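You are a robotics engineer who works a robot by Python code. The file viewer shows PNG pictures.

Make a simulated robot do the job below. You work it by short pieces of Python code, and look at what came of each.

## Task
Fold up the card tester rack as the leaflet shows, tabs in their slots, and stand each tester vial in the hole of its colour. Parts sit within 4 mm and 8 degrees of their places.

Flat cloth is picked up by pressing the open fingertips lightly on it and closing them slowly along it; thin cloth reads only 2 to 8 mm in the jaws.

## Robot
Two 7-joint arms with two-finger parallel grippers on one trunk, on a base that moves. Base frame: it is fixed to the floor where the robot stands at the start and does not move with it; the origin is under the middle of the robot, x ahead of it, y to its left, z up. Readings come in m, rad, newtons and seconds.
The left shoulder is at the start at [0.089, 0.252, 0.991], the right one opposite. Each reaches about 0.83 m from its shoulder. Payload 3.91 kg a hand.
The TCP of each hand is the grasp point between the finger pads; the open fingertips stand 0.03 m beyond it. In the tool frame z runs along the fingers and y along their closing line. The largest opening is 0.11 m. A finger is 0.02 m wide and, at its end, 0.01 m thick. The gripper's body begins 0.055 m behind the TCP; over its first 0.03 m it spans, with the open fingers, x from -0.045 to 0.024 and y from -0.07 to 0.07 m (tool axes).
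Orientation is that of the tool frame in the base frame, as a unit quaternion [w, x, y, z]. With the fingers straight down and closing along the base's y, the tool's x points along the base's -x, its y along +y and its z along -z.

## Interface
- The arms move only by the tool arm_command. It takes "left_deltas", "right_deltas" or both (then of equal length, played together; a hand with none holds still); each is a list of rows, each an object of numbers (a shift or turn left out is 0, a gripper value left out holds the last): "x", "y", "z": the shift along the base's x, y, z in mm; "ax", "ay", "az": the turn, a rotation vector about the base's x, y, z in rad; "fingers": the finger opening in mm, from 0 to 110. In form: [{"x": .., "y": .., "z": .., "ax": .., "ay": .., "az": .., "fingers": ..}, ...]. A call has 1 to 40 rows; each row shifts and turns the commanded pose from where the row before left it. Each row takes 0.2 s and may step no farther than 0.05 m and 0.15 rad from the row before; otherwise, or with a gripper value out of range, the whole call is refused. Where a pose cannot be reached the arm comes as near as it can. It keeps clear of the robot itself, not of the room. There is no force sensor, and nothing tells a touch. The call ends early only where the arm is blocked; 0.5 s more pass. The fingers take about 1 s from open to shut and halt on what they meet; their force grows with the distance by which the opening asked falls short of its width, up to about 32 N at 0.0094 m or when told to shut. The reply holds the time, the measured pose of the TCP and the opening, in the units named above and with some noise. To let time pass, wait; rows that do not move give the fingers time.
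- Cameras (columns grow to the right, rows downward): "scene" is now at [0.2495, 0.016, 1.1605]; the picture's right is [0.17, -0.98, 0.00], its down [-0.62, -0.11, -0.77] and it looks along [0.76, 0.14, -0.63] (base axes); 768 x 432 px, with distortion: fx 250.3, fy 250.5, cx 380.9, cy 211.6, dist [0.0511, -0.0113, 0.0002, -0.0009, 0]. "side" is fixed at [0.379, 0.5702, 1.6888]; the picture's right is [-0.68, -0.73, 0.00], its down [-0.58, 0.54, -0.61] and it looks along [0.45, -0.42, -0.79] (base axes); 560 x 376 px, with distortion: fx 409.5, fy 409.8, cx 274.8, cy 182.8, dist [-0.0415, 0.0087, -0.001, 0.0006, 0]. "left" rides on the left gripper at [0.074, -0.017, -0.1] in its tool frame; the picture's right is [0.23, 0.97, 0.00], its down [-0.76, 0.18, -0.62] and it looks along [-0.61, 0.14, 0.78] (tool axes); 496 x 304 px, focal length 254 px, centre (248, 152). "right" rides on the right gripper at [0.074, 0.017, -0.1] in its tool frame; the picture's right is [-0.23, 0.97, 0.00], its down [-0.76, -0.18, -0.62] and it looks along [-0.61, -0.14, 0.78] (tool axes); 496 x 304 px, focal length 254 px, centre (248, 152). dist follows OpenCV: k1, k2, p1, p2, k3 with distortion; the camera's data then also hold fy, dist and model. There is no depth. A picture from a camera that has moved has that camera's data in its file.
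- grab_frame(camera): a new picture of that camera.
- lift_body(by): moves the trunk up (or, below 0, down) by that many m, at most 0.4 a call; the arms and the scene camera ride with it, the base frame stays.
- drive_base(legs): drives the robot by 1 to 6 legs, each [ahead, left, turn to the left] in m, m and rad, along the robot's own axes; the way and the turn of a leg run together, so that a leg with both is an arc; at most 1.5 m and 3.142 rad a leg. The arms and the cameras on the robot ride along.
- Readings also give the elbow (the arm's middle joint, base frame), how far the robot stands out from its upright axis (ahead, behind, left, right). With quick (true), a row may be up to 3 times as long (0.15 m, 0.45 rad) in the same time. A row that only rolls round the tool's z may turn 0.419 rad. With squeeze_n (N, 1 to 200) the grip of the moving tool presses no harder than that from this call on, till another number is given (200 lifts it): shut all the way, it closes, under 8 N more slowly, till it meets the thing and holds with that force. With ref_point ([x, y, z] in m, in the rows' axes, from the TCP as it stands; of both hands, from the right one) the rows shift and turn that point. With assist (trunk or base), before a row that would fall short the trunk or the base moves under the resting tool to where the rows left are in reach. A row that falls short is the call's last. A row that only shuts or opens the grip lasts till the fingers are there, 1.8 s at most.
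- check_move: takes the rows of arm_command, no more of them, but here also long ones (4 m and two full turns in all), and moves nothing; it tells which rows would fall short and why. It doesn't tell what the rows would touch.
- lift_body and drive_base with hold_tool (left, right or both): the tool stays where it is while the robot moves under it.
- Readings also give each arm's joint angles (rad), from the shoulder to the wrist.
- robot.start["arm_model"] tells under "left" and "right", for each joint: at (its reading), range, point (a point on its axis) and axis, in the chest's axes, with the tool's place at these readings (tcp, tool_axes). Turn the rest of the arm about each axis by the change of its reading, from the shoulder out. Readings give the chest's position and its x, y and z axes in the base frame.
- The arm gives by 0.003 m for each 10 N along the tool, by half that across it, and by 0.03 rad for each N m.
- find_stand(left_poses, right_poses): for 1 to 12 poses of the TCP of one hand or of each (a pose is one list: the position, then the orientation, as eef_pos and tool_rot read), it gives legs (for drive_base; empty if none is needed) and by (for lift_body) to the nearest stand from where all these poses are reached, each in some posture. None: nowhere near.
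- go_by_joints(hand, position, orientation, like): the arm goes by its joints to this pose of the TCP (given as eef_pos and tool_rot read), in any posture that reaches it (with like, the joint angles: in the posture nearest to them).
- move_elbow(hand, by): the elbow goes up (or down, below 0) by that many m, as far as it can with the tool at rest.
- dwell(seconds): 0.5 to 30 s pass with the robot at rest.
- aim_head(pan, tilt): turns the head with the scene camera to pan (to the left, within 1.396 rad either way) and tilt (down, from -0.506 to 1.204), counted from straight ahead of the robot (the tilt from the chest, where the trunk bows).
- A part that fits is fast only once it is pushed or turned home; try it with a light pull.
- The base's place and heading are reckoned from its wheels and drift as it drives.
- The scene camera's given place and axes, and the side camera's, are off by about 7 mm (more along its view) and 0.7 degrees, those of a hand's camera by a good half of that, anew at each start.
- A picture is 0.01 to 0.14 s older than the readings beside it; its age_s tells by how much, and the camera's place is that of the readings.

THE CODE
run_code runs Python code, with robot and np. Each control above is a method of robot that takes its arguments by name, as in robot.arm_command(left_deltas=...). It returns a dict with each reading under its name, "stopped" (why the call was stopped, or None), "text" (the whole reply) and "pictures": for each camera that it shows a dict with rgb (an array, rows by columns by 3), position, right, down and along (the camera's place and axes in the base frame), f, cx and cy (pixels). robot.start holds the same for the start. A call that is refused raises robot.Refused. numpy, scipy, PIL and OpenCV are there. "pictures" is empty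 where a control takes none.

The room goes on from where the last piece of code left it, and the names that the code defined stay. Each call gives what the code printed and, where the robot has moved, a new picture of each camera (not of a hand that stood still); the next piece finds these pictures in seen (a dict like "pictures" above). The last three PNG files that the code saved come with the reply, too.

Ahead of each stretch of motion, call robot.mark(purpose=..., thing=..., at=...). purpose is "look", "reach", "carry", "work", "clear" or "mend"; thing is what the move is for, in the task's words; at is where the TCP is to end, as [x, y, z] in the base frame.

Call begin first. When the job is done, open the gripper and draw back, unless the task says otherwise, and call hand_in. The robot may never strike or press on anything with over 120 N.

Request:
begin()

```text
The code runs in /workdir/runs/start0.
time_s: 0.0
left_eef_pos: [0.4207, 0.1042, 1.0841]
left_tool_rot: [0.0, -0.001, 1.0, 0.0]
left_opening: 0.1099
left_joint angles: [2.628, 0.45, -1.204, 1.738, -1.052, 2.011, -1.66]
left_elbow: [0.3713, 0.3716, 1.1278]
right_eef_pos: [0.4327, -0.2756, 1.0649]
right_tool_rot: [0.0, 0.0, 1.0, 0.0]
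right_opening: 0.1101
right_joint angles: [0.298, 2.375, 0.778, 1.852, 2.37, -1.6, 0.747]
right_elbow: [0.193, -0.469, 1.2235]
trunk travel left (down, up): [-0.25, 0.264]
robot x, y, heading: [0.0003, -0.0028, -0.002]
stands out: [0.485, 0.321, 0.443, 0.549]
chest position: [0.0736, -0.0015, 1.0016]
chest axes: [[0.8068, 0.0, -0.5908], [0.0, 1.0, 0.0], [0.5908, 0.0, 0.8068]]
head pan, tilt: [0.176, 0.686]
at 0 s; pictures: scene, right, left, side
```

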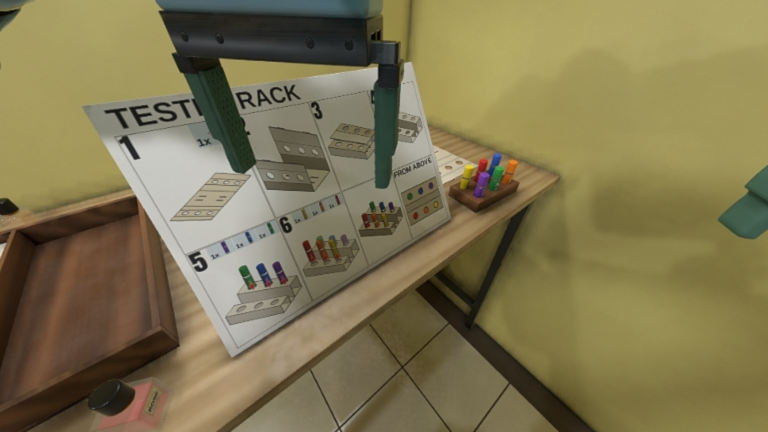

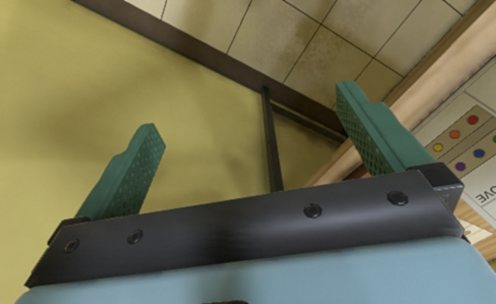

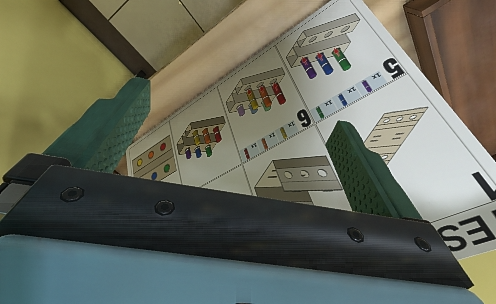

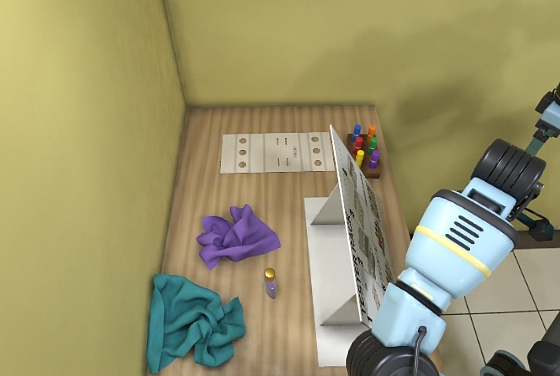

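```python
from PIL import Image
import cv2, os
print(robot.start.keys())
P=robot.start['pictures']
for k,v in P.items():
    print(k,{a:(b if a!='rgb' else b.shape) for a,b in v.items()})
print(robot.start['arm_model'])
def crop(rgb,box,s,name):
    im=Image.fromarray(rgb).crop(box)
    im=im.resize((int(im.width*s),int(im.height*s)),Image.LANCZOS)
    im.save(name)
crop(P['scene']['rgb'],(70,50,470,370),3.5,'a.png')
crop(P['side']['rgb'],(200,100,400,210),7,'b.png')
crop(np.ascontiguousarray(P['left']['rgb'][::-1,::-1]),(0,0,496,304),3,'c.png')
```

```text
dict_keys(['stopped', 'text', 'time_s', 'left_eef_pos', 'left_tool_rot', 'left_opening', 'left_joint angles', 'left_elbow', 'right_eef_pos', 'right_tool_rot', 'right_opening', 'right_joint angles', 'right_elbow', 'trunk travel left (down, up)', 'robot x, y, heading', 'stands out', 'chest position', 'chest axes', 'head pan, tilt', 'pictures', 'arm_model'])
scene {'position': array([0.2495, 0.016 , 1.1605]), 'right': array([ 0.1749, -0.9846,  0.    ]), 'down': array([-0.6232, -0.1107, -0.7742]), 'along': array([ 0.7622,  0.1354, -0.633 ]), 'f': 250.3, 'cx': 380.9, 'cy': 211.6, 'fy': 250.5, 'dist': array([ 0.0511, -0.0113,  0.0002, -0.0009,  0.    ]), 'model': 'radial', 'age_s': 0.083, 'rgb': (432, 768, 3)}
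right {'position': array([ 0.3591, -0.258 ,  1.1639]), 'right': array([2.270e-01, 9.739e-01, 7.000e-04]), 'down': array([ 0.7616, -0.178 ,  0.6231]), 'along': array([ 0.6069, -0.1409, -0.7821]), 'f': 253.9, 'cx': 248.0, 'cy': 152.0, 'age_s': 0.092, 'rgb': (304, 496, 3)}
left {'position': array([0.3466, 0.0855, 1.1819]), 'right': array([-0.2298,  0.9732, -0.    ]), 'down': array([0.7615, 0.1798, 0.6227]), 'along': array([ 0.6061,  0.143 , -0.7824]), 'f': 253.9, 'cx': 248.0, 'cy': 152.0, 'age_s': 0.075, 'rgb': (304, 496, 3)}
side {'position': array([0.379 , 0.5702, 1.6888]), 'right': array([-0.6798, -0.7334,  0.    ]), 'down': array([-0.5792,  0.5369, -0.6134]), 'along': array([ 0.4498, -0.417 , -0.7898]), 'f': 409.5, 'cx': 274.8, 'cy': 182.8, 'fy': 409.8, 'dist': array([-0.0415,  0.0087, -0.001 ,  0.0006,  0.    ]), 'model': 'radial', 'age_s': 0.091, 'rgb': (376, 560, 3)}
{'left': {'at': [2.62759, 0.45029, -1.20393, 1.73852, -1.05261, 2.00992, -1.66033], 'range': [[-1.15192, 2.96706], [-0.40143, 2.56563], [-2.56563, 2.56563], [0.03491, 2.51327], [-2.86234, 2.86234], [-2.00713, 2.00713], [-3.00197, 3.00197]], 'point': [[0.02, 0.182, 0.0], [0.02, 0.252, 0.0], [0.0642, 0.2955, 0.0783], [0.1639, 0.3716, 0.2768], [0.1583, 0.2917, 0.3412], [0.1196, 0.1034, 0.423], [0.1521, 0.1034, 0.3787]], 'axis': [[0.0, -1.0, 0.0], [-0.8708, 0.0, 0.4917], [-0.4427, -0.4352, -0.784], [0.8896, -0.323, -0.323], [0.185, 0.9012, -0.3918], [0.8034, 0.0909, 0.5884], [-0.5909, 0.0003, 0.8068]], 'slides': [False, False, False, False, False, False, False], 'tcp': [0.2319, 0.1034, 0.2697], 'tool_axes': [[-0.8068, -0.0014, -0.5909], [-0.001, 1.0, -0.0011], [0.5909, -0.0003, -0.8068]]}, 'right': {'at': [0.29793, 2.37469, 0.77911, 1.85197, 2.36981, -1.60012, 0.747], 'range': [[-1.15192, 2.96706], [-0.40143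, 2.56563], [-2.56563, 2.56563], [0.03491, 2.51327], [-2.86234, 2.86234], [-2.00713, 2.00713], [-3.00197, 3.00197]], 'point': [[0.02, -0.182, 0.0], [0.02, -0.252, 0.0], [-0.0011, -0.3213, 0.0687], [-0.0343, -0.4677, 0.2493], [0.0206, -0.4168, 0.3198], [0.1406, -0.275, 0.4154], [0.1731, -0.2751, 0.371]], 'axis': [[0.0, -1.0, 0.0], [-0.9559, 0.0, -0.2936], [-0.2114, -0.6939, 0.6884], [-0.8167, 0.5123, 0.2656], [0.5745, 0.6786, 0.4575], [0.5475, -0.7342, 0.4014], [0.5912, -0.0001, -0.8065]], 'slides': [False, False, False, False, False, False, False], 'tcp': [0.253, -0.2751, 0.2621], 'tool_axes': [[-0.8065, 0.0007, -0.5912], [0.0006, 1.0, 0.0004], [0.5912, -0.0001, -0.8065]]}}
at 0 s; pictures: a.png, b.png, c.png
```

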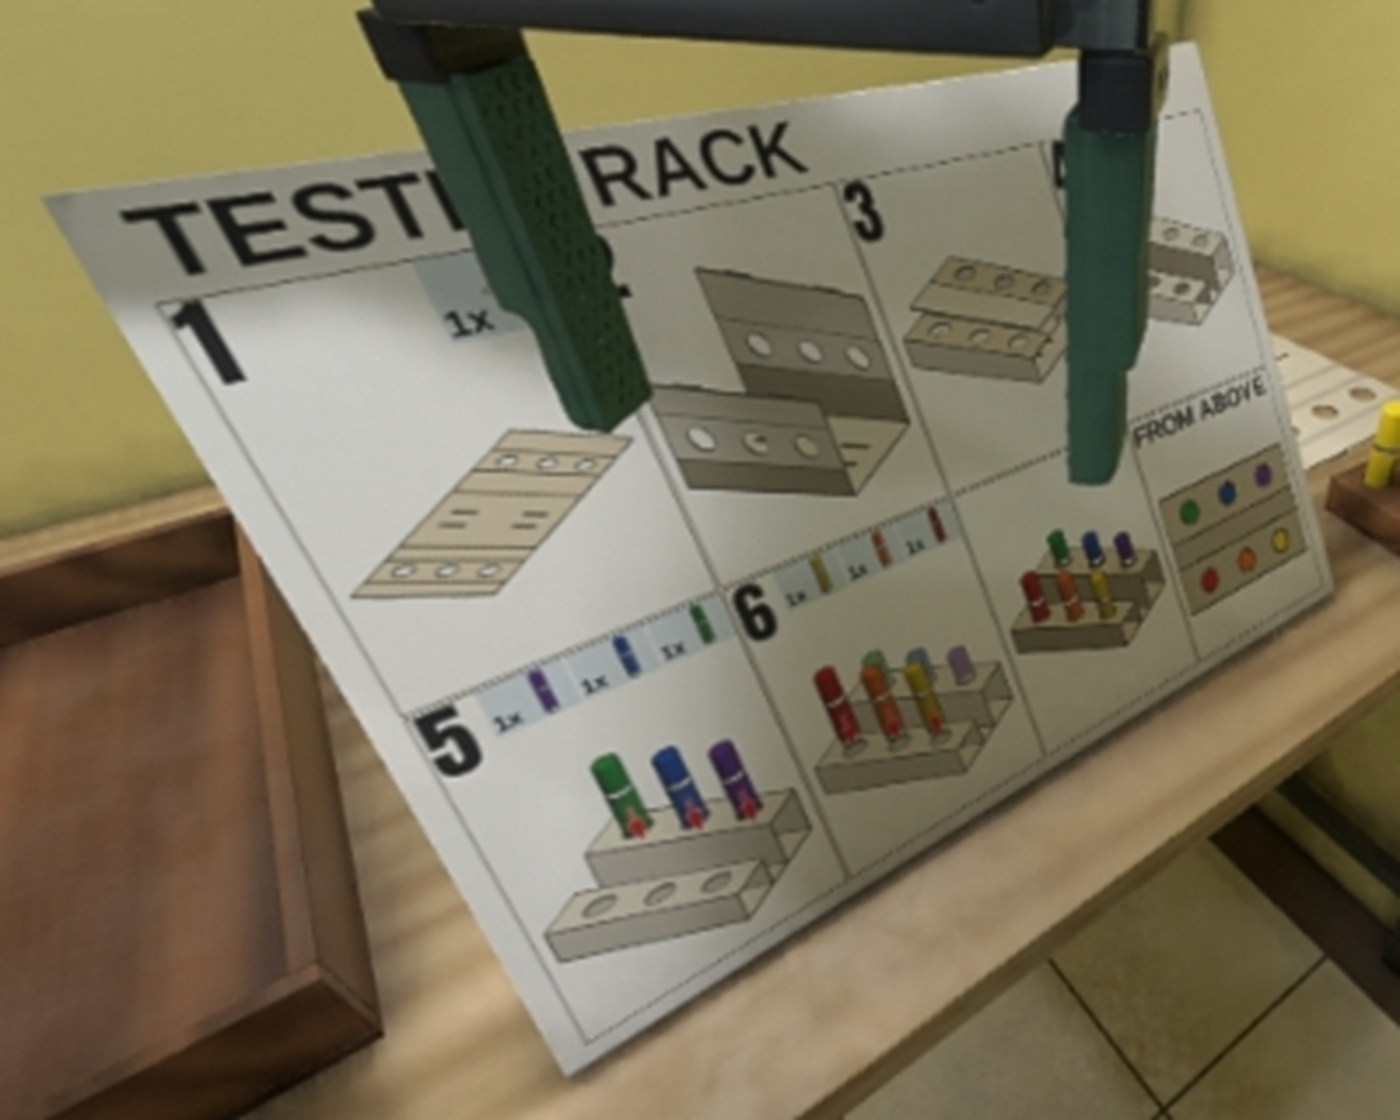

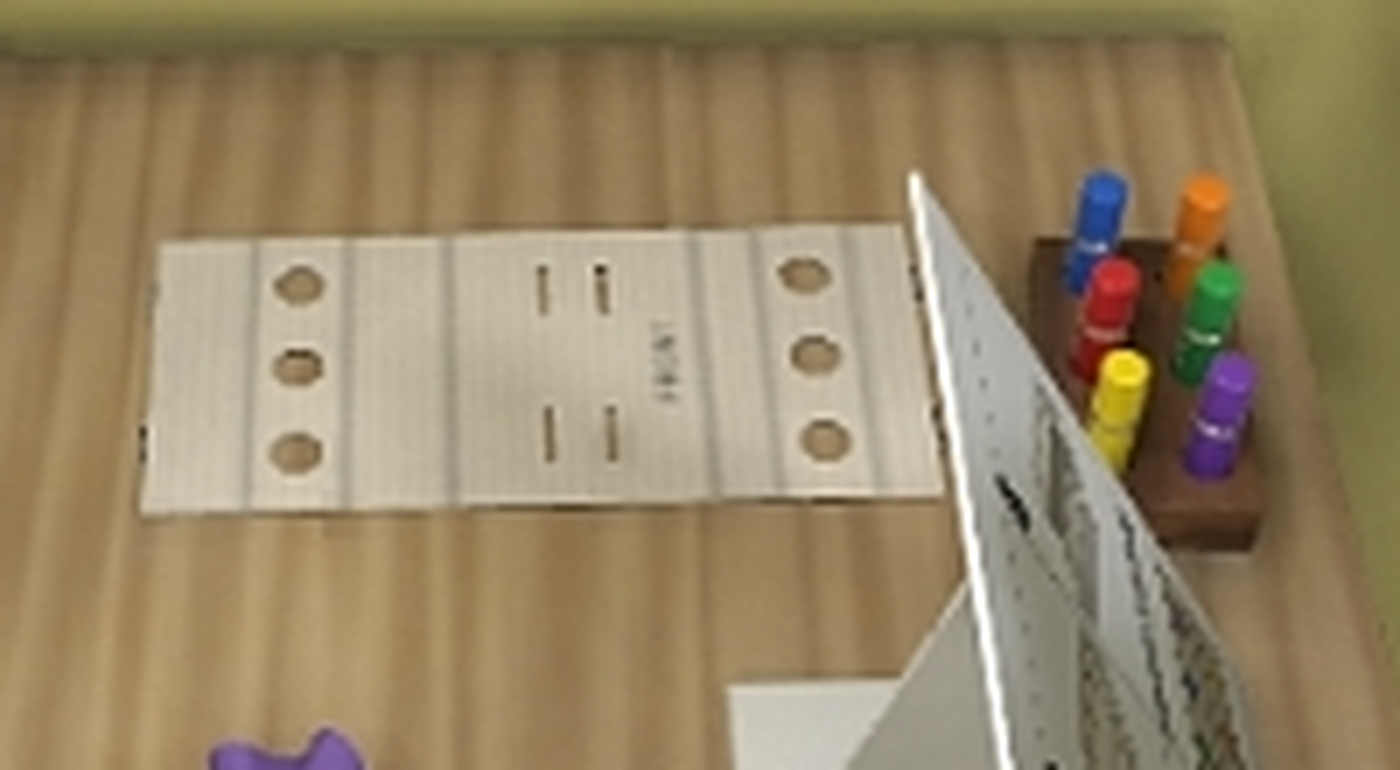

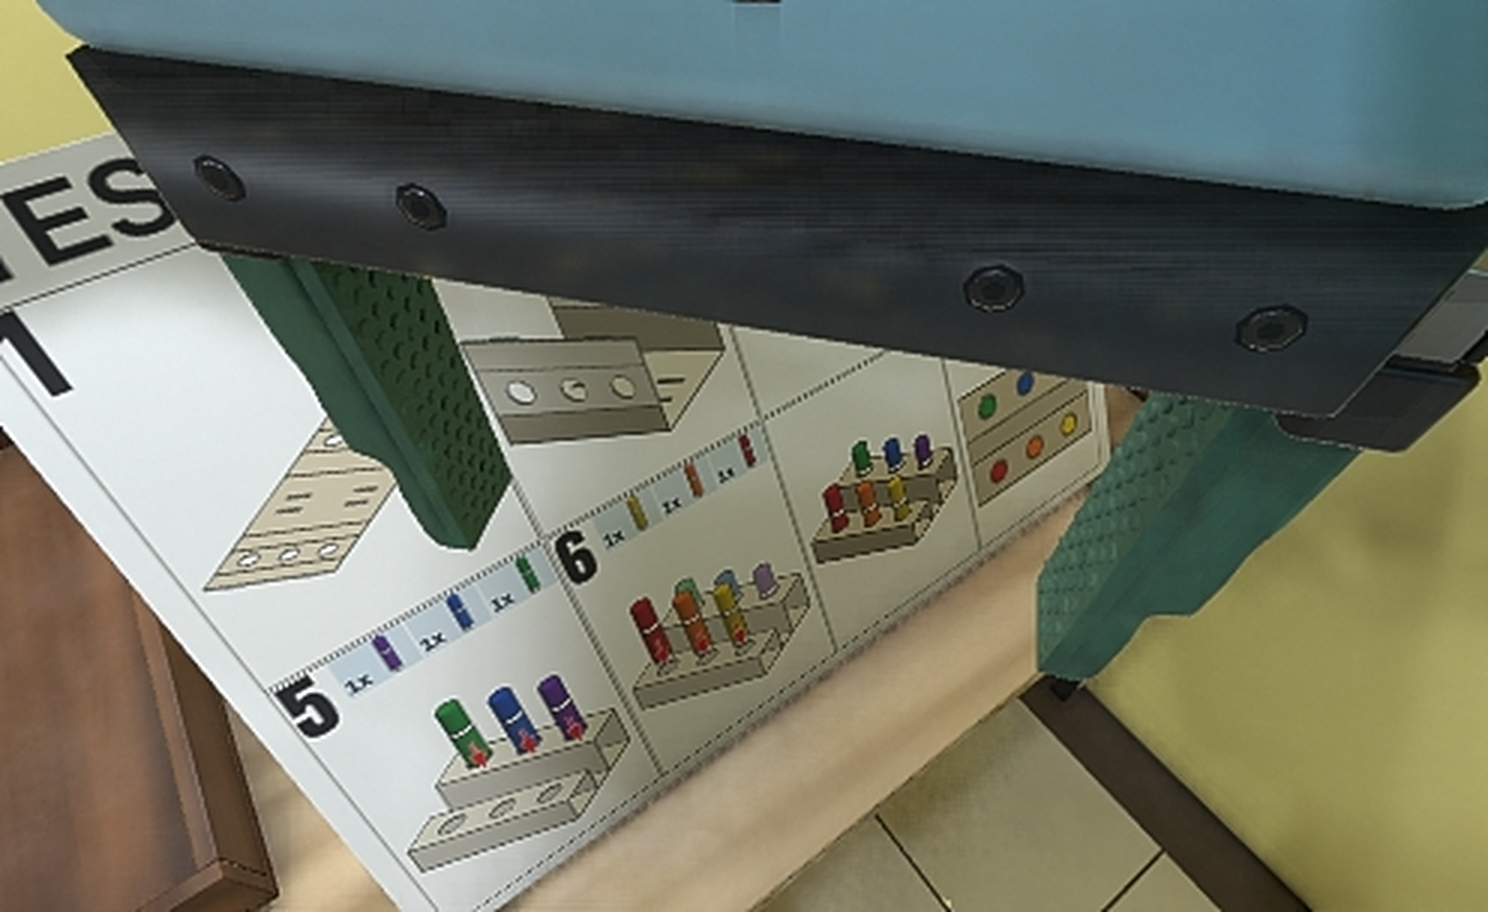

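```python
def ray(c,u,v):
    f=c['f']; fy=c.get('fy',f)
    if 'dist' in c and c['dist'] is not None:
        K=np.array([[f,0,c['cx']],[0,fy,c['cy']],[0,0,1]])
        p=cv2.undistortPoints(np.array([[[u,v]]],float),K,np.array(c['dist'],float))[0,0]
    else: p=np.array([(u-c['cx'])/f,(v-c['cy'])/fy])
    d=np.array(c['right'])*p[0]+np.array(c['down'])*p[1]+np.array(c['along'])
    return np.array(c['position']),d/np.linalg.norm(d)
def onz(c,u,v,z):
    o,d=ray(c,u,v); return o+d*(z-o[2])/d[2]
def tri(*obs):
    A=np.zeros((3,3));b=np.zeros(3);R=[]
    for c,u,v in obs:
        o,d=ray(c,u,v);M=np.eye(3)-np.outer(d,d);A+=M;b+=M@o;R.append((o,M))
    p=np.linalg.solve(A,b)
    return p,[float(np.round(np.linalg.norm(M@(p-o))*1000,1)) for o,M in R]
def proj(c,p):
    p=np.atleast_2d(np.array(p,float))-np.array(c['position'])
    q=np.stack([p@np.array(c['right']),p@np.array(c['down']),p@np.array(c['along'])],1)
    f=c['f']; fy=c.get('fy',f)
    K=np.array([[f,0,c['cx']],[0,fy,c['cy']],[0,0,1]])
    D=np.array(c['dist'],float) if c.get('dist') is not None else np.zeros(5)
    return cv2.projectPoints(q,np.zeros(3),np.zeros(3),K,D)[0][:,0,:]
np.set_printoptions(precision=4,suppress=True,linewidth=160)
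S0=P['scene'];D0=P['side']
def avg(cam,n=8):
    fr=[robot.grab_frame(camera=cam)['pictures'][cam] for i in range(n)]
    c=dict(fr[-1]); c['rgb']=np.clip(np.mean([f['rgb'].astype(float) for f in fr],0),0,255).astype(np.uint8)
    return c
S0=avg('scene');D0=avg('side')
from PIL import ImageDraw
def gcrop(c,box,s,name,step=10,pts=None,lines=None,gain=1.0):
    rgb=c['rgb'] if isinstance(c,dict) else c
    if gain!=1: rgb=np.clip(rgb*gain,0,255).astype(np.uint8)
    im=Image.fromarray(rgb).crop(box)
    im=im.resize((int(im.width*s),int(im.height*s)),Image.BICUBIC)
    d=ImageDraw.Draw(im)
    if step:
      for u in range((box[0]//step+1)*step,box[2],step):
        x=(u-box[0]+0.5)*s; d.line([(x,0),(x,8)],fill=(255,0,0)); d.text((x+2,8),str(u),fill=(255,0,0))
      for v in range((box[1]//step+1)*step,box[3],step):
        y=(v-box[1]+0.5)*s; d.line([(0,y),(8,y)],fill=(255,0,0)); d.text((10,y-5),str(v),fill=(255,0,0))
    if pts is not None:
        for u,v in pts:
            x=(u-box[0]+0.5)*s;y=(v-box[1]+0.5)*s
            d.line([(x-4,y),(x+4,y)],fill=(255,0,255));d.line([(x,y-4),(x,y+4)],fill=(255,0,255))
    if lines is not None:
        for L in lines:
            d.line([((u-box[0]+0.5)*s,(v-box[1]+0.5)*s) for u,v in L],fill=(0,255,255))
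    im.save(name)
gcrop(S0,(400,110,580,230),8,'a.png')
gcrop(D0,(200,95,400,210),7,'b.png')
```

```text
at 0 s; pictures: a.png, b.png
```

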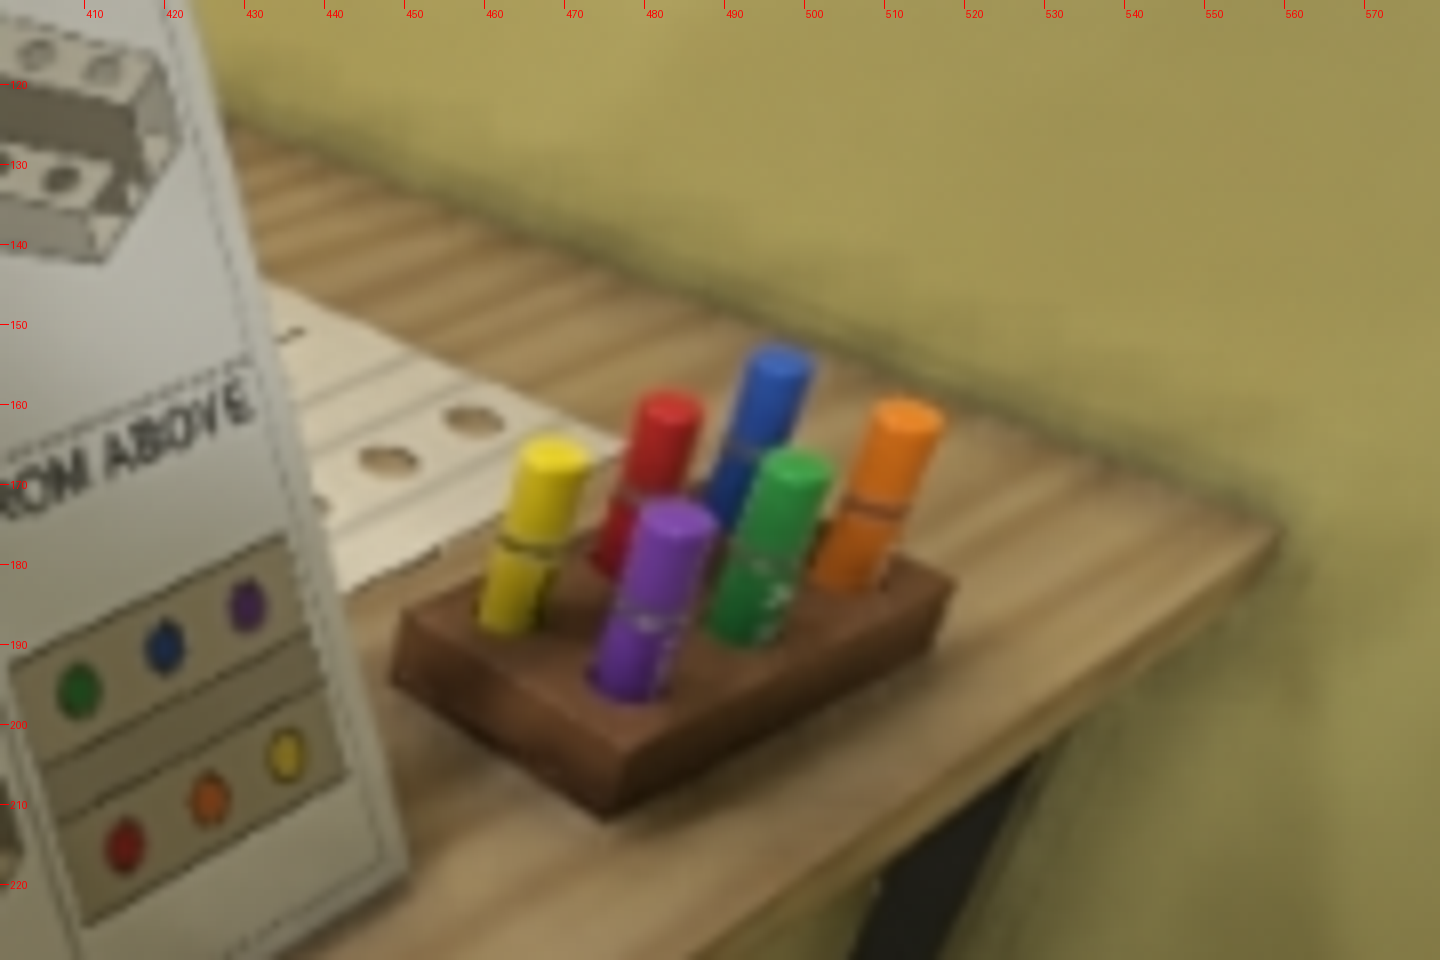

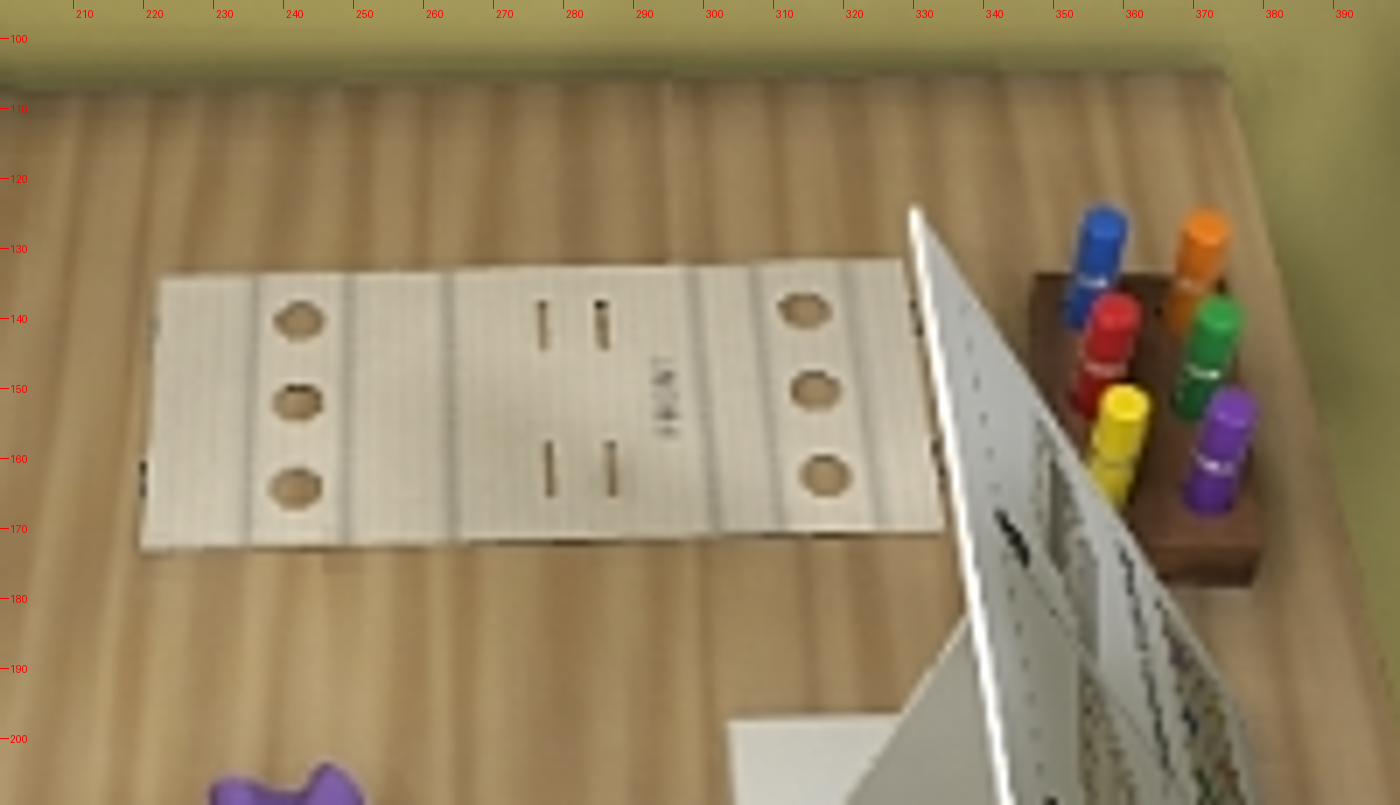

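```python
def cp(box,s,x,y): return (box[0]+x/s-0.5, box[1]+y/s-0.5)
A=lambda x,y:(S0,*cp((400,110),8,x,y)); B=lambda x,y:(D0,*cp((200,95),7,x,y))
pairs={'yellow':(A(556,456),B(1125,401)),'red':(A(670,409),B(1116,310)),'blue':(A(781,360),B(1105,222)),'orange':(A(909,417),B(1206,225)),'green':(A(797,467),B(1219,313)),'purple':(A(677,519),B(1234,405)),
'corner':(A(1283,527),B(1225,72)),'h1':(A(473,421),B(804,310)),'h2':(A(388,461),B(815,390)),'cardcorner':(A(628,441),B(901,259)),
'leaf_top':((S0,411.5,62),B(914,206))}
for k,(a,b) in pairs.items(): print(k,*tri(a,b))
```

```text
yellow [ 0.7566 -0.086   0.8915] [0.8, 0.8]
red [ 0.7892 -0.1195  0.8917] [0.5, 0.5]
blue [ 0.8232 -0.1536  0.8922] [1.0, 1.0]
orange [ 0.7954 -0.1826  0.8911] [0.9, 0.9]
green [ 0.7613 -0.148   0.8914] [0.7, 0.7]
purple [ 0.7268 -0.1132  0.8926] [0.4, 0.4]
corner [ 0.8919 -0.339   0.8144] [0.8, 0.8]
h1 [ 0.9169 -0.0877  0.8176] [1.1, 1.1]
h2 [ 0.882  -0.0576  0.8183] [1.0, 1.0]
cardcorner [ 0.9088 -0.1388  0.8188] [1.0, 1.0]
leaf_top [0.7627 0.0535 1.08  ] [1.4, 1.4]
at 0 s; pictures: none, as the robot has not moved
```

```python
zt=0.817
for n,(x,y) in dict(c_bl=(160,277),c_br=(140,549),c_fl=(901,259),c_fr=(944,531),
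  cr1a=(255,274),cr2a=(350,272),cr3a=(447,269),cr4a=(690,265),cr5a=(753,263),cr6a=(841,262),
  cr1b=(247,546),cr2b=(347,545),cr3b=(453,543),cr4b=(715,538),cr5b=(786,536),cr6b=(880,533),
  hb1=(299,320),hb2=(297,402),hb3=(295,488),hf1=(804,310),hf2=(815,390),hf3=(826,475),s1=(543,325),s2=(602,325),s3=(550,468),s4=(611,468)).items():
    print(n,onz(*B(x,y),zt))
for n,(u,v) in dict(tbl_back_corner=(187,107),tbl_front_corner=(375,105),tbl_back2=(146,375),tbl_front2=(409,225),leafbase1=(304,197),leafbase2=(318,364)).items():
    print(n,onz(D0,u,v,zt))
for n,(u,v) in dict(edge1=(560,176),edge2=(228,430),edge3=(400,295),leafbot1=(232,358),leafbot2=(451,220)).items():
    print(n,onz(S0,u,v,zt))
for n,(u,v) in dict(leg=(470,329),skirt1=(430,297),skirt2=(575,431)).items():
    print(n,onz(S0,u,v,0))
gcrop(D0,(0,0,560,376),2.5,'a.png',step=20)
gcrop(S0,(0,0,768,432),2,'b.png',step=20)
```

```text
c_bl [1.1159 0.0997 0.817 ]
c_br [1.004  0.1981 0.817 ]
c_fl [ 0.9092 -0.139   0.817 ]
c_fr [ 0.7955 -0.0403  0.817 ]
cr1a [1.0898 0.069  0.817 ]
cr2a [1.0632 0.0386 0.817 ]
cr3a [1.0365 0.0072 0.817 ]
cr4a [ 0.9679 -0.0703  0.817 ]
cr5a [ 0.9505 -0.0909  0.817 ]
cr6a [ 0.9254 -0.1189  0.817 ]
cr1b [0.9766 0.1663 0.817 ]
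cr2b [0.9503 0.1371 0.817 ]
cr3b [0.9227 0.1059 0.817 ]
cr4b [0.8545 0.0285 0.817 ]
cr5b [0.8362 0.0073 0.817 ]
cr6b [ 0.812 -0.021  0.817]
hb1 [1.0564 0.0726 0.817 ]
hb2 [1.0215 0.1029 0.817 ]
hb3 [0.9867 0.1332 0.817 ]
hf1 [ 0.9165 -0.0868  0.817 ]
hf2 [ 0.882  -0.0573  0.817 ]
hf3 [ 0.8473 -0.0272  0.817 ]
s1 [ 0.9847 -0.0004  0.817 ]
s2 [ 0.968  -0.0185  0.817 ]
s3 [0.9252 0.0513 0.817 ]
s4 [0.9085 0.0334 0.817 ]
tbl_back_corner [1.2862 0.1075 0.817 ]
tbl_front_corner [ 0.8884 -0.3355  0.817 ]
tbl_back2 [0.6942 0.6288 0.817 ]
tbl_front2 [ 0.5486 -0.0456  0.817 ]
leafbase1 [0.7888 0.0858 0.817 ]
leafbase2 [0.4765 0.361  0.817 ]
edge1 [ 0.8848 -0.3366  0.817 ]
edge2 [0.2867 0.1821 0.817 ]
edge3 [0.4694 0.0253 0.817 ]
leafbot1 [0.3481 0.2213 0.817 ]
leafbot2 [ 0.6615 -0.0586  0.817 ]
leg [ 0.8776 -0.29    0.    ]
skirt1 [ 1.0085 -0.1058  0.    ]
skirt2 [ 0.5847 -0.6078  0.    ]
at 0 s; pictures: a.png, b.png
```

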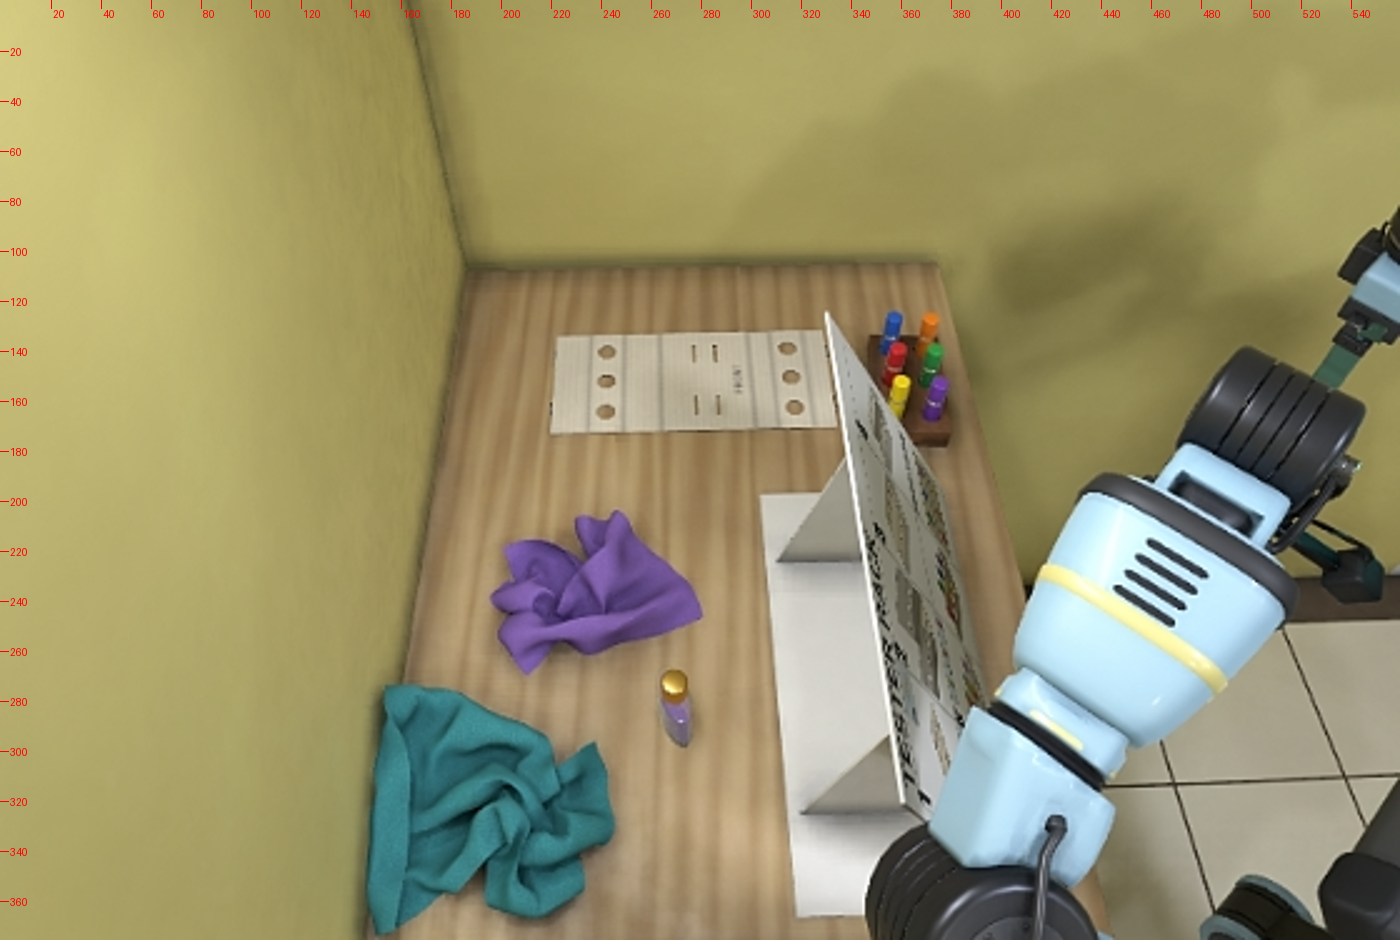

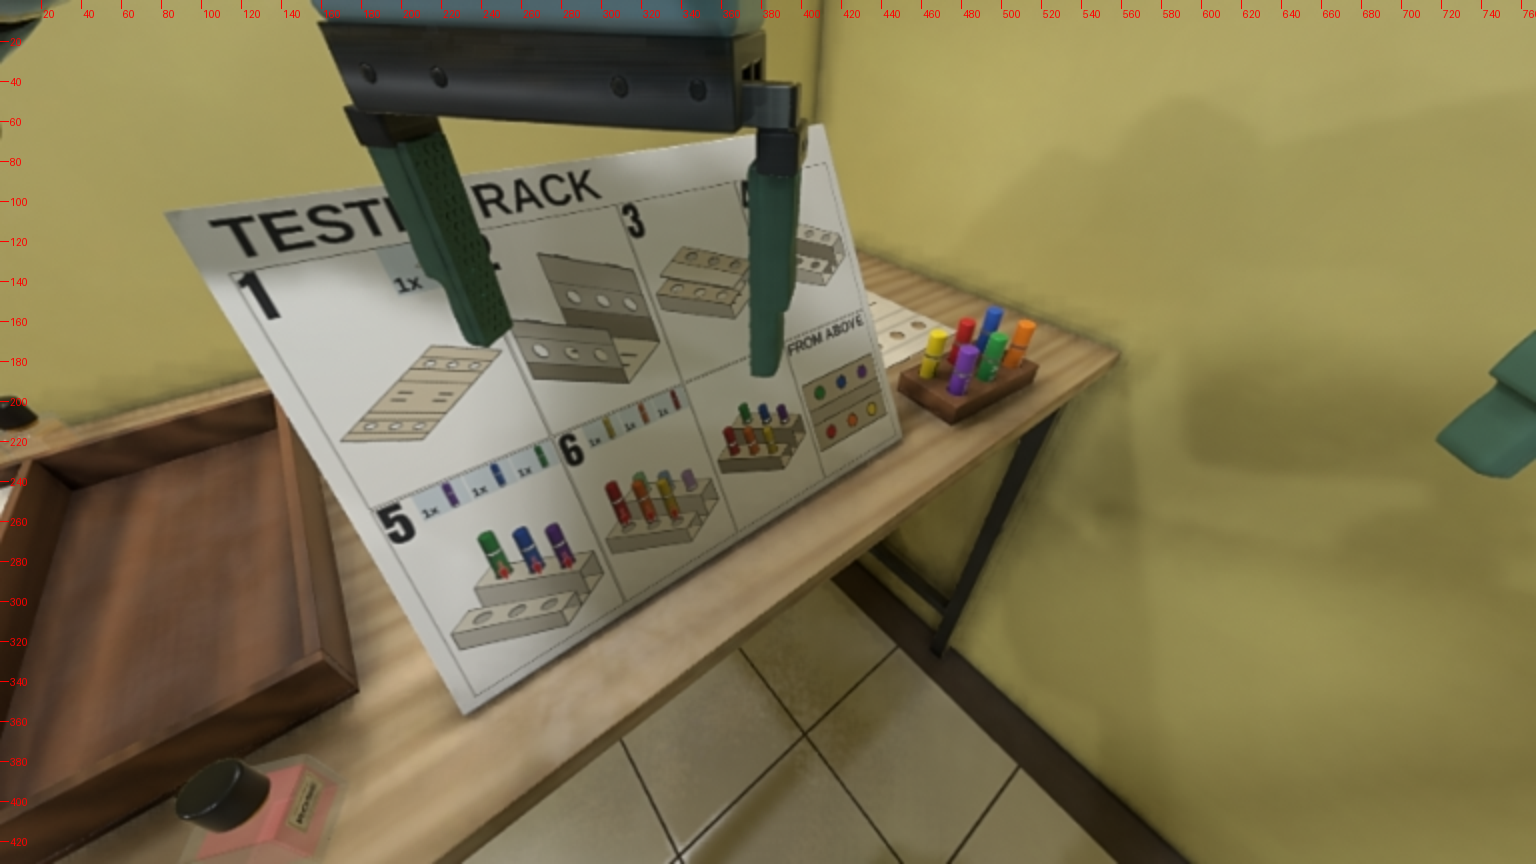

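```python
from scipy.spatial.transform import Rotation as Rot
ang=np.radians(49.1)
U=np.array([np.cos(ang),np.sin(ang),0]);V=np.array([-np.sin(ang),np.cos(ang),0]);Z=np.array([0,0,1.])
O=np.array([0.887,-0.337,0.])
TW=np.stack([U,V,Z],1)
def W(p): return O+TW@np.array(p,float)
def T(p): return (np.array(p,float)-O)@TW
def quat(R):
    q=Rot.from_matrix(R).as_quat(); return [float(q[3]),float(q[0]),float(q[1]),float(q[2])]
def mat(q): return Rot.from_quat([q[1],q[2],q[3],q[0]]).as_matrix()
R0=np.array([[-1,0,0],[0,1,0],[0,0,-1.]])
def rx(a):return Rot.from_rotvec([np.radians(a),0,0]).as_matrix()
def ry(a):return Rot.from_rotvec([0,np.radians(a),0]).as_matrix()
def rz(a):return Rot.from_rotvec([0,0,np.radians(a)]).as_matrix()
def pose(p,R): return [float(x) for x in W(p)]+quat(TW@R)
r=robot.find_stand(right_poses=[pose((0.49,0.19,0.85),R0),pose((0.06,0.17,0.88),R0),pose((0.3,0.19,0.85),R0)])
print(r['text'] if isinstance(r,dict) and 'text' in r else r)
r=robot.find_stand(right_poses=[pose((0.49,0.19,0.85),R0),pose((0.06,0.17,0.88),R0),pose((0.3,0.19,0.85),R0)],left_poses=[pose((0.3,0.27,0.84),rx(-45)@R0)])
print(r)
r=robot.check_move(right_deltas=[{'x':100,'y':50,'z':-50}])
print(r)
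r=robot.check_move(right_deltas=[{'x':600,'y':250,'z':-200}])
print(r)
print([m for m in dir(robot) if not m.startswith('_')])
```

```text
legs: [[0.375, 0.075, 0.0], [0.0, 0.0, 1.047]]
by: 0.2
{'stopped': None, 'text': 'legs: None\nby: None', 'legs': None, 'by': None, 'pictures': {}}
{'stopped': None, 'text': 'every row is in reach', 'every row is in reach': '', 'pictures': {}}
{'stopped': None, 'text': 'right hand would fall short: row 1 (row 1: joint 2 at its end (1 is at the shoulder); short by 0.515 m and 0.0 rad; no clear posture reaches the last pose from here; it does with the base 0.45 m ahead and 0.0 to the left; with assist the robot looks for a place from which the rows are in reach)', 'right hand would fall short': 'row 1 (row 1: joint 2 at its end (1 is at the shoulder); short by 0.515 m and 0.0 rad; no clear posture reaches the last pose from here; it does with the base 0.45 m ahead and 0.0 to the left; with assist the robot looks for a place from which the rows are in reach)', 'pictures': {}}
['Refused', 'start']
at 0 s; pictures: scene, side
```

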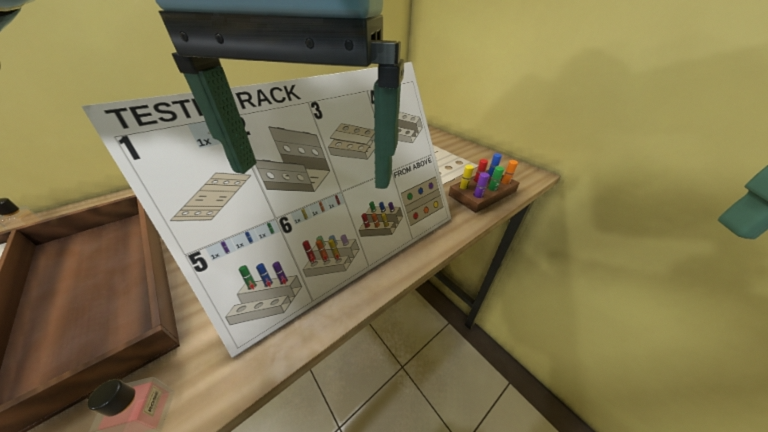

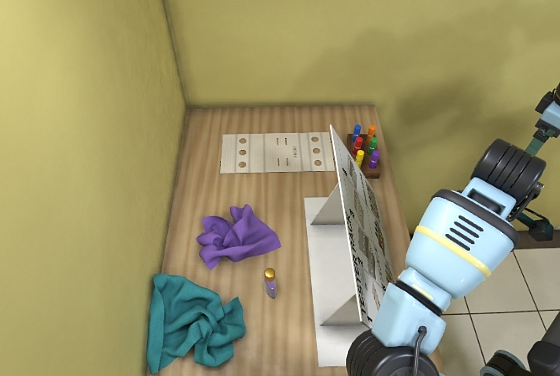

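```python
AM=robot.start['arm_model']
from scipy.optimize import least_squares
def rodr(a,t):
    K=np.array([[0,-a[2],a[1]],[a[2],0,-a[0]],[-a[1],a[0],0]]); return np.eye(3)+np.sin(t)*K+(1-np.cos(t))*K@K
MM={h:dict(at=np.array(AM[h]['at']),rng=np.array(AM[h]['range']),pt=np.array(AM[h]['point']),ax=np.array([np.array(a)/np.linalg.norm(a) for a in AM[h]['axis']]),tcp=np.array(AM[h]['tcp']),R=np.array(AM[h]['tool_axes']).T) for h in('left','right')}
def fk(h,q,chest):
    m=MM[h]; R=chest[1].copy(); t=chest[0].copy(); pts=[];axs=[]
    for i in range(7):
        pts.append(R@m['pt'][i]+t); axs.append(R@m['ax'][i])
        Ri=rodr(m['ax'][i],q[i]-m['at'][i]); ti=m['pt'][i]-Ri@m['pt'][i]
        t=R@ti+t; R=R@Ri
    return R@m['tcp']+t, R@m['R'], np.array(pts), np.array(axs)
def chest_of(r): return (np.array(r['chest position']),np.array(r['chest axes']).T)
st=robot.start
for h in('left','right'):
    p,R,pts,axs=fk(h,st[h+'_joint angles'],chest_of(st)); print(h,p,st[h+'_eef_pos'],'\n',R,'\n',pts,st[h+'_elbow'])
    print([T(x) for x in pts])
    p,R,pts,axs=fk(h,np.zeros(7),(np.zeros(3),np.eye(3))); print('zero',p,'\n',R,'\n',pts,'\n',axs)
```

```text
left [0.4199 0.102  1.0824] [0.4207, 0.1042, 1.0841] 
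 [[-1.     -0.0017 -0.0004]
 [-0.0016  1.      0.0006]
 [ 0.0004  0.0006 -1.    ]] 
 [[0.0897 0.1805 0.9898]
 [0.0897 0.2505 0.9898]
 [0.1717 0.294  1.0269]
 [0.3693 0.37   1.1282]
 [0.4029 0.2901 1.1835]
 [0.42   0.1018 1.2724]
 [0.42   0.1019 1.2174]] [0.3713, 0.3716, 1.1278]
[array([-0.1308,  0.9414,  0.9898]), array([-0.0779,  0.9873,  0.9898]), array([0.0086, 0.9538, 1.0269]), array([0.1955, 0.8542, 1.1282]), array([0.157 , 0.7765, 1.1835]), array([0.0259, 0.6403, 1.2724]), array([0.026 , 0.6403, 1.2174])]
zero [ 0.02    0.2521 -0.83  ] 
 [[-1. -0. -0.]
 [ 0.  1.  0.]
 [ 0.  0. -1.]] 
 [[ 0.02    0.182   0.    ]
 [ 0.02    0.252   0.    ]
 [ 0.02    0.252  -0.0999]
 [ 0.05    0.252  -0.3328]
 [ 0.02    0.252  -0.431 ]
 [ 0.02    0.2521 -0.64  ]
 [ 0.02    0.252  -0.6949]] 
 [[ 0.     -1.      0.    ]
 [ 1.      0.     -0.    ]
 [ 0.      0.      1.    ]
 [ 0.0001 -1.      0.    ]
 [ 0.     -0.      1.    ]
 [ 0.0001 -1.     -0.    ]
 [ 0.     -0.      1.    ]]
right [ 0.4326 -0.2767  1.0634] [0.4327, -0.2756, 1.0649] 
 [[-1.      0.0013 -0.0003]
 [ 0.0013  1.     -0.0004]
 [ 0.0003 -0.0004 -1.    ]] 
 [[ 0.0897 -0.1835  0.9898]
 [ 0.0897 -0.2535  0.9898]
 [ 0.1133 -0.3228  1.0577]
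 [ 0.1932 -0.4691  1.223 ]
 [ 0.2792 -0.4183  1.2474]
 [ 0.4326 -0.2766  1.2534]
 [ 0.4326 -0.2767  1.1984]] [0.193, -0.469, 1.2235]
[array([-0.406 ,  0.7031,  0.9898]), array([-0.4589,  0.6573,  0.9898]), array([-0.4958,  0.5941,  1.0577]), array([-0.5541,  0.4379,  1.223 ]), array([-0.4594,  0.4062,  1.2474]), array([-0.2518,  0.383 ,  1.2534]), array([-0.252 ,  0.383 ,  1.1984])]
zero [ 0.0199 -0.2521 -0.8301] 
 [[-1.      0.0001 -0.0001]
 [ 0.0001  1.     -0.0001]
 [ 0.0001 -0.     -1.    ]] 
 [[ 0.02   -0.182   0.    ]
 [ 0.02   -0.252   0.    ]
 [ 0.02   -0.252  -0.0998]
 [ 0.05   -0.2521 -0.3328]
 [ 0.02   -0.252  -0.4311]
 [ 0.02   -0.252  -0.64  ]
 [ 0.0199 -0.2521 -0.695 ]] 
 [[ 0.     -1.      0.    ]
 [-1.      0.     -0.0001]
 [ 0.0001 -0.0001 -1.    ]
 [-0.0001 -1.      0.    ]
 [ 0.     -0.     -1.    ]
 [-0.0001 -1.      0.0001]
 [-0.0001 -0.0001 -1.    ]]
at 0 s; pictures: none, as the robot has not moved
```

```python
LOG=[]
def show(r):
    global cur
    cur=r
    print('t',r.get('time_s'),'stopped',r['stopped'])
    for h in('left','right'):
        print(h,'T',T(r[h+'_eef_pos']),'open',r[h+'_opening'],'elbowT',T(r[h+'_elbow']),'q',np.round(r[h+'_joint angles'],2))
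robot.mark(purpose='reach',thing='card tester rack',at=[0.43,-0.276,1.265])
r=robot.lift_body(by=0.2); show(r); print(r['text'])
robot.mark(purpose='look',thing='floor room in front of the table',at=r['right_eef_pos'])
r=robot.aim_head(pan=0.0,tilt=1.15); print(r['text'])
```

```text
t 3.0 stopped None
left T [0.0276 0.6403 1.2813] open 0.1099 elbowT [0.166  0.8738 1.3334] q [ 2.36  0.42 -1.26  1.6  -1.13  2.01 -1.8 ]
right T [-0.2512  0.3849  1.2641] open 0.1101 elbowT [-0.5464  0.4758  1.4416] q [-0.01  2.49  0.69  1.71  2.41 -1.54  0.62]
time_s: 3.0
left_eef_pos: [0.4211, 0.1031, 1.2813]
left_tool_rot: [-0.001, 0.0, 1.0, -0.001]
left_opening: 0.1099
left_joint angles: [2.358, 0.421, -1.265, 1.595, -1.127, 2.011, -1.805]
left_elbow: [0.3352, 0.3606, 1.3334]
right_eef_pos: [0.4316, -0.2748, 1.2641]
right_tool_rot: [0.0, 0.0, 1.0, 0.0]
right_opening: 0.1101
right_joint angles: [-0.014, 2.492, 0.688, 1.707, 2.41, -1.543, 0.623]
right_elbow: [0.1696, -0.4385, 1.4416]
trunk travel left (down, up): [-0.45, 0.064]
robot x, y, heading: [0.0004, -0.0028, -0.002]
stands out: [0.484, 0.28, 0.435, 0.519]
chest position: [0.0291, 0.0001, 1.1978]
chest axes: [[0.9352, 0.0, -0.354], [0.0, 1.0, 0.0], [0.354, 0.0, 0.9352]]
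head pan, tilt: [0.176, 0.686]
time_s: 4.3
left_eef_pos: [0.4196, 0.1028, 1.2844]
left_tool_rot: [0.0, 0.0, 1.0, -0.001]
left_opening: 0.1099
left_joint angles: [2.36, 0.421, -1.264, 1.595, -1.126, 2.011, -1.805]
left_elbow: [0.3279, 0.3659, 1.3314]
right_eef_pos: [0.4319, -0.275, 1.2643]
right_tool_rot: [0.001, 0.0, 1.0, 0.0]
right_opening: 0.1101
right_joint angles: [-0.012, 2.492, 0.688, 1.707, 2.41, -1.543, 0.623]
right_elbow: [0.1665, -0.4375, 1.4409]
trunk travel left (down, up): [-0.45, 0.064]
robot x, y, heading: [0.0003, -0.0028, -0.002]
stands out: [0.484, 0.28, 0.435, 0.519]
chest position: [0.0286, 0.0001, 1.1978]
chest axes: [[0.9354, 0.0, -0.3536], [0.0, 1.0, 0.0], [0.3536, 0.0, 0.9354]]
head pan, tilt: [0.0, 1.15]
at 4 s; pictures: scene, right, left, side
```

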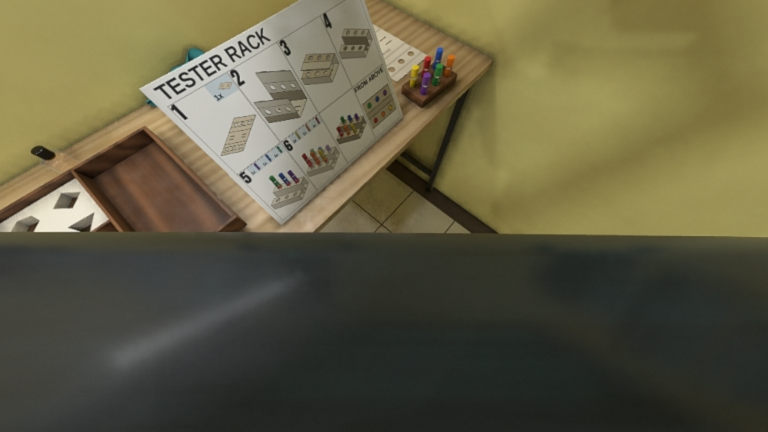

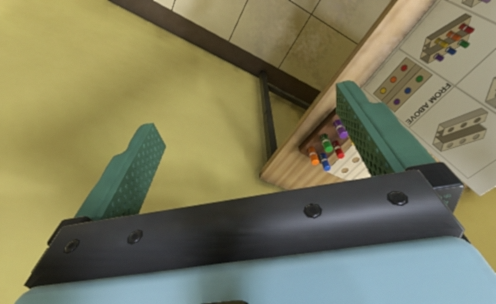

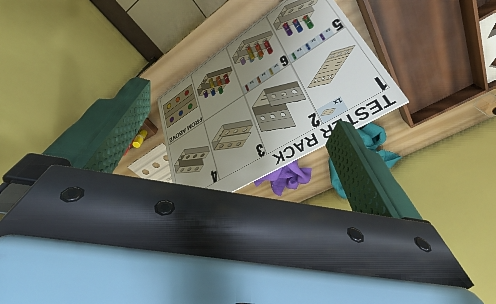

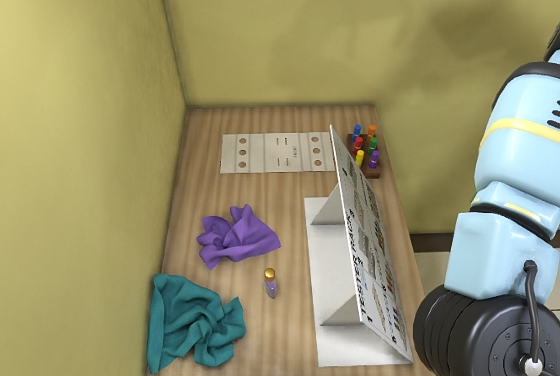

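```python
S1=avg('scene',6);L1=avg('left',6)
def rectify(c,name,scale=3000):
    # leaflet plane in table frame
    bl=np.array([0.068,0.772,0.819]);br=np.array([0.064,0.352,0.819]);tr=np.array([0.214,0.350,1.08]);
    ex=br-bl; ey=tr-br
    w,h=int(0.42*scale),int(0.30*scale)
    a,b=np.meshgrid(np.linspace(-0.03,1.03,w),np.linspace(1.03,-0.03,h))
    pts=bl+a[...,None]*ex+b[...,None]*ey
    uv=proj(c,O+pts.reshape(-1,3)@TW.T).reshape(h,w,2).astype(np.float32)
    Image.fromarray(cv2.remap(c['rgb'],uv[...,0],uv[...,1],cv2.INTER_CUBIC)).save(name)
rectify(S1,'a.png',3400);rectify(L1,'b.png',3400)
import warnings; warnings.filterwarnings('ignore')
E0=np.array([0.03,0,-0.3328]);W0=np.array([0,0,-0.64])
_q4=np.linspace(0.0349,2.513,400)
_w=np.array([E0+rodr(np.array([0,-1.,0]),q)@(W0-E0) for q in _q4]);_d=np.linalg.norm(_w,axis=1)
print(_d.max(),_q4[_d.argmax()],_d.min())
def ik_all(h,p,R,chest,n=72):
    s=1 if h=='left' else -1
    Rc=chest[1]; sh=np.array([0.02,s*0.252,0]); pc=Rc.T@(p-chest[0])-sh; Rt=Rc.T@R
    w=pc-0.19*Rt[:,2]; d=np.linalg.norm(w); k=_d.argmax()
    if d>_d.max()-0.002 or d<_d.min(): return None
    q4=np.interp(-d,-_d[k:],_q4[k:]); R4=rodr(np.array([0,-1.,0]),q4); w0=E0+R4@(W0-E0)
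    a=w0/np.linalg.norm(w0); b=w/d; c=np.cross(a,b); Ra=rodr(c/np.linalg.norm(c),np.arctan2(np.linalg.norm(c),a@b))
    Rs=Rot.from_rotvec(np.linspace(0,2*np.pi,n,endpoint=False)[:,None]*b).as_matrix()@Ra
    e=Rot.from_matrix(Rs).as_euler('YXZ'); Rw=np.transpose(Rs@R4,(0,2,1))@Rt@R0.T; f=Rot.from_matrix(Rw).as_euler('ZYZ')
    out=[];el=[]
    wr=lambda x:(x+np.pi)%(2*np.pi)-np.pi
    for e_ in(e,np.stack([e[:,0]+np.pi,np.pi-e[:,1],e[:,2]+np.pi],1)):
        for f_ in(f,np.stack([f[:,0]+np.pi,-f[:,1],f[:,2]+np.pi],1)):
            out.append(wr(np.stack([-e_[:,0],s*e_[:,1],s*e_[:,2],np.full(n,q4),s*f_[:,0],-f_[:,1],s*f_[:,2]],1))); el.append(Rs@E0)
    q=np.concatenate(out);el=np.concatenate(el); rg=MM[h]['rng']
    mg=np.minimum(q-rg[:,0],rg[:,1]-q).min(1); ok=mg>0
    if not ok.any(): return None
    return dict(q=q[ok],mg=mg[ok],el=(el[ok]+sh)@Rc.T+chest[0],sh=Rc@sh+chest[0],wr=Rc@(w+sh)+chest[0])
r=cur
s=ik_all('right',np.array(r['right_eef_pos']),mat(r['right_tool_rot']),chest_of(r))
i=np.abs(s['q']-r['right_joint angles']).sum(1).argmin();print(s['q'][i],r['right_joint angles'],s['el'][i],r['right_elbow'])
s=ik_all('left',np.array(r['left_eef_pos']),mat(r['left_tool_rot']),chest_of(r))
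i=np.abs(s['q']-r['left_joint angles']).sum(1).argmin();print(s['q'][i],r['left_joint angles'],s['el'][i],r['left_elbow'])
```

```text
0.642810111182477 0.19016942355889727 0.2560751051074133
[-0.0083  2.4941  0.683   1.7084  2.4144 -1.5424  0.6207] [-0.014, 2.492, 0.688, 1.707, 2.41, -1.543, 0.623] [ 0.1697 -0.4375  1.4404] [0.1696, -0.4385, 1.4416]
[ 2.4115  0.4349 -1.3413  1.5949 -1.088   1.96   -1.8322] [2.358, 0.421, -1.265, 1.595, -1.127, 2.011, -1.805] [0.3234 0.3658 1.3415] [0.3352, 0.3606, 1.3334]
at 4 s; pictures: a.png, b.png
```

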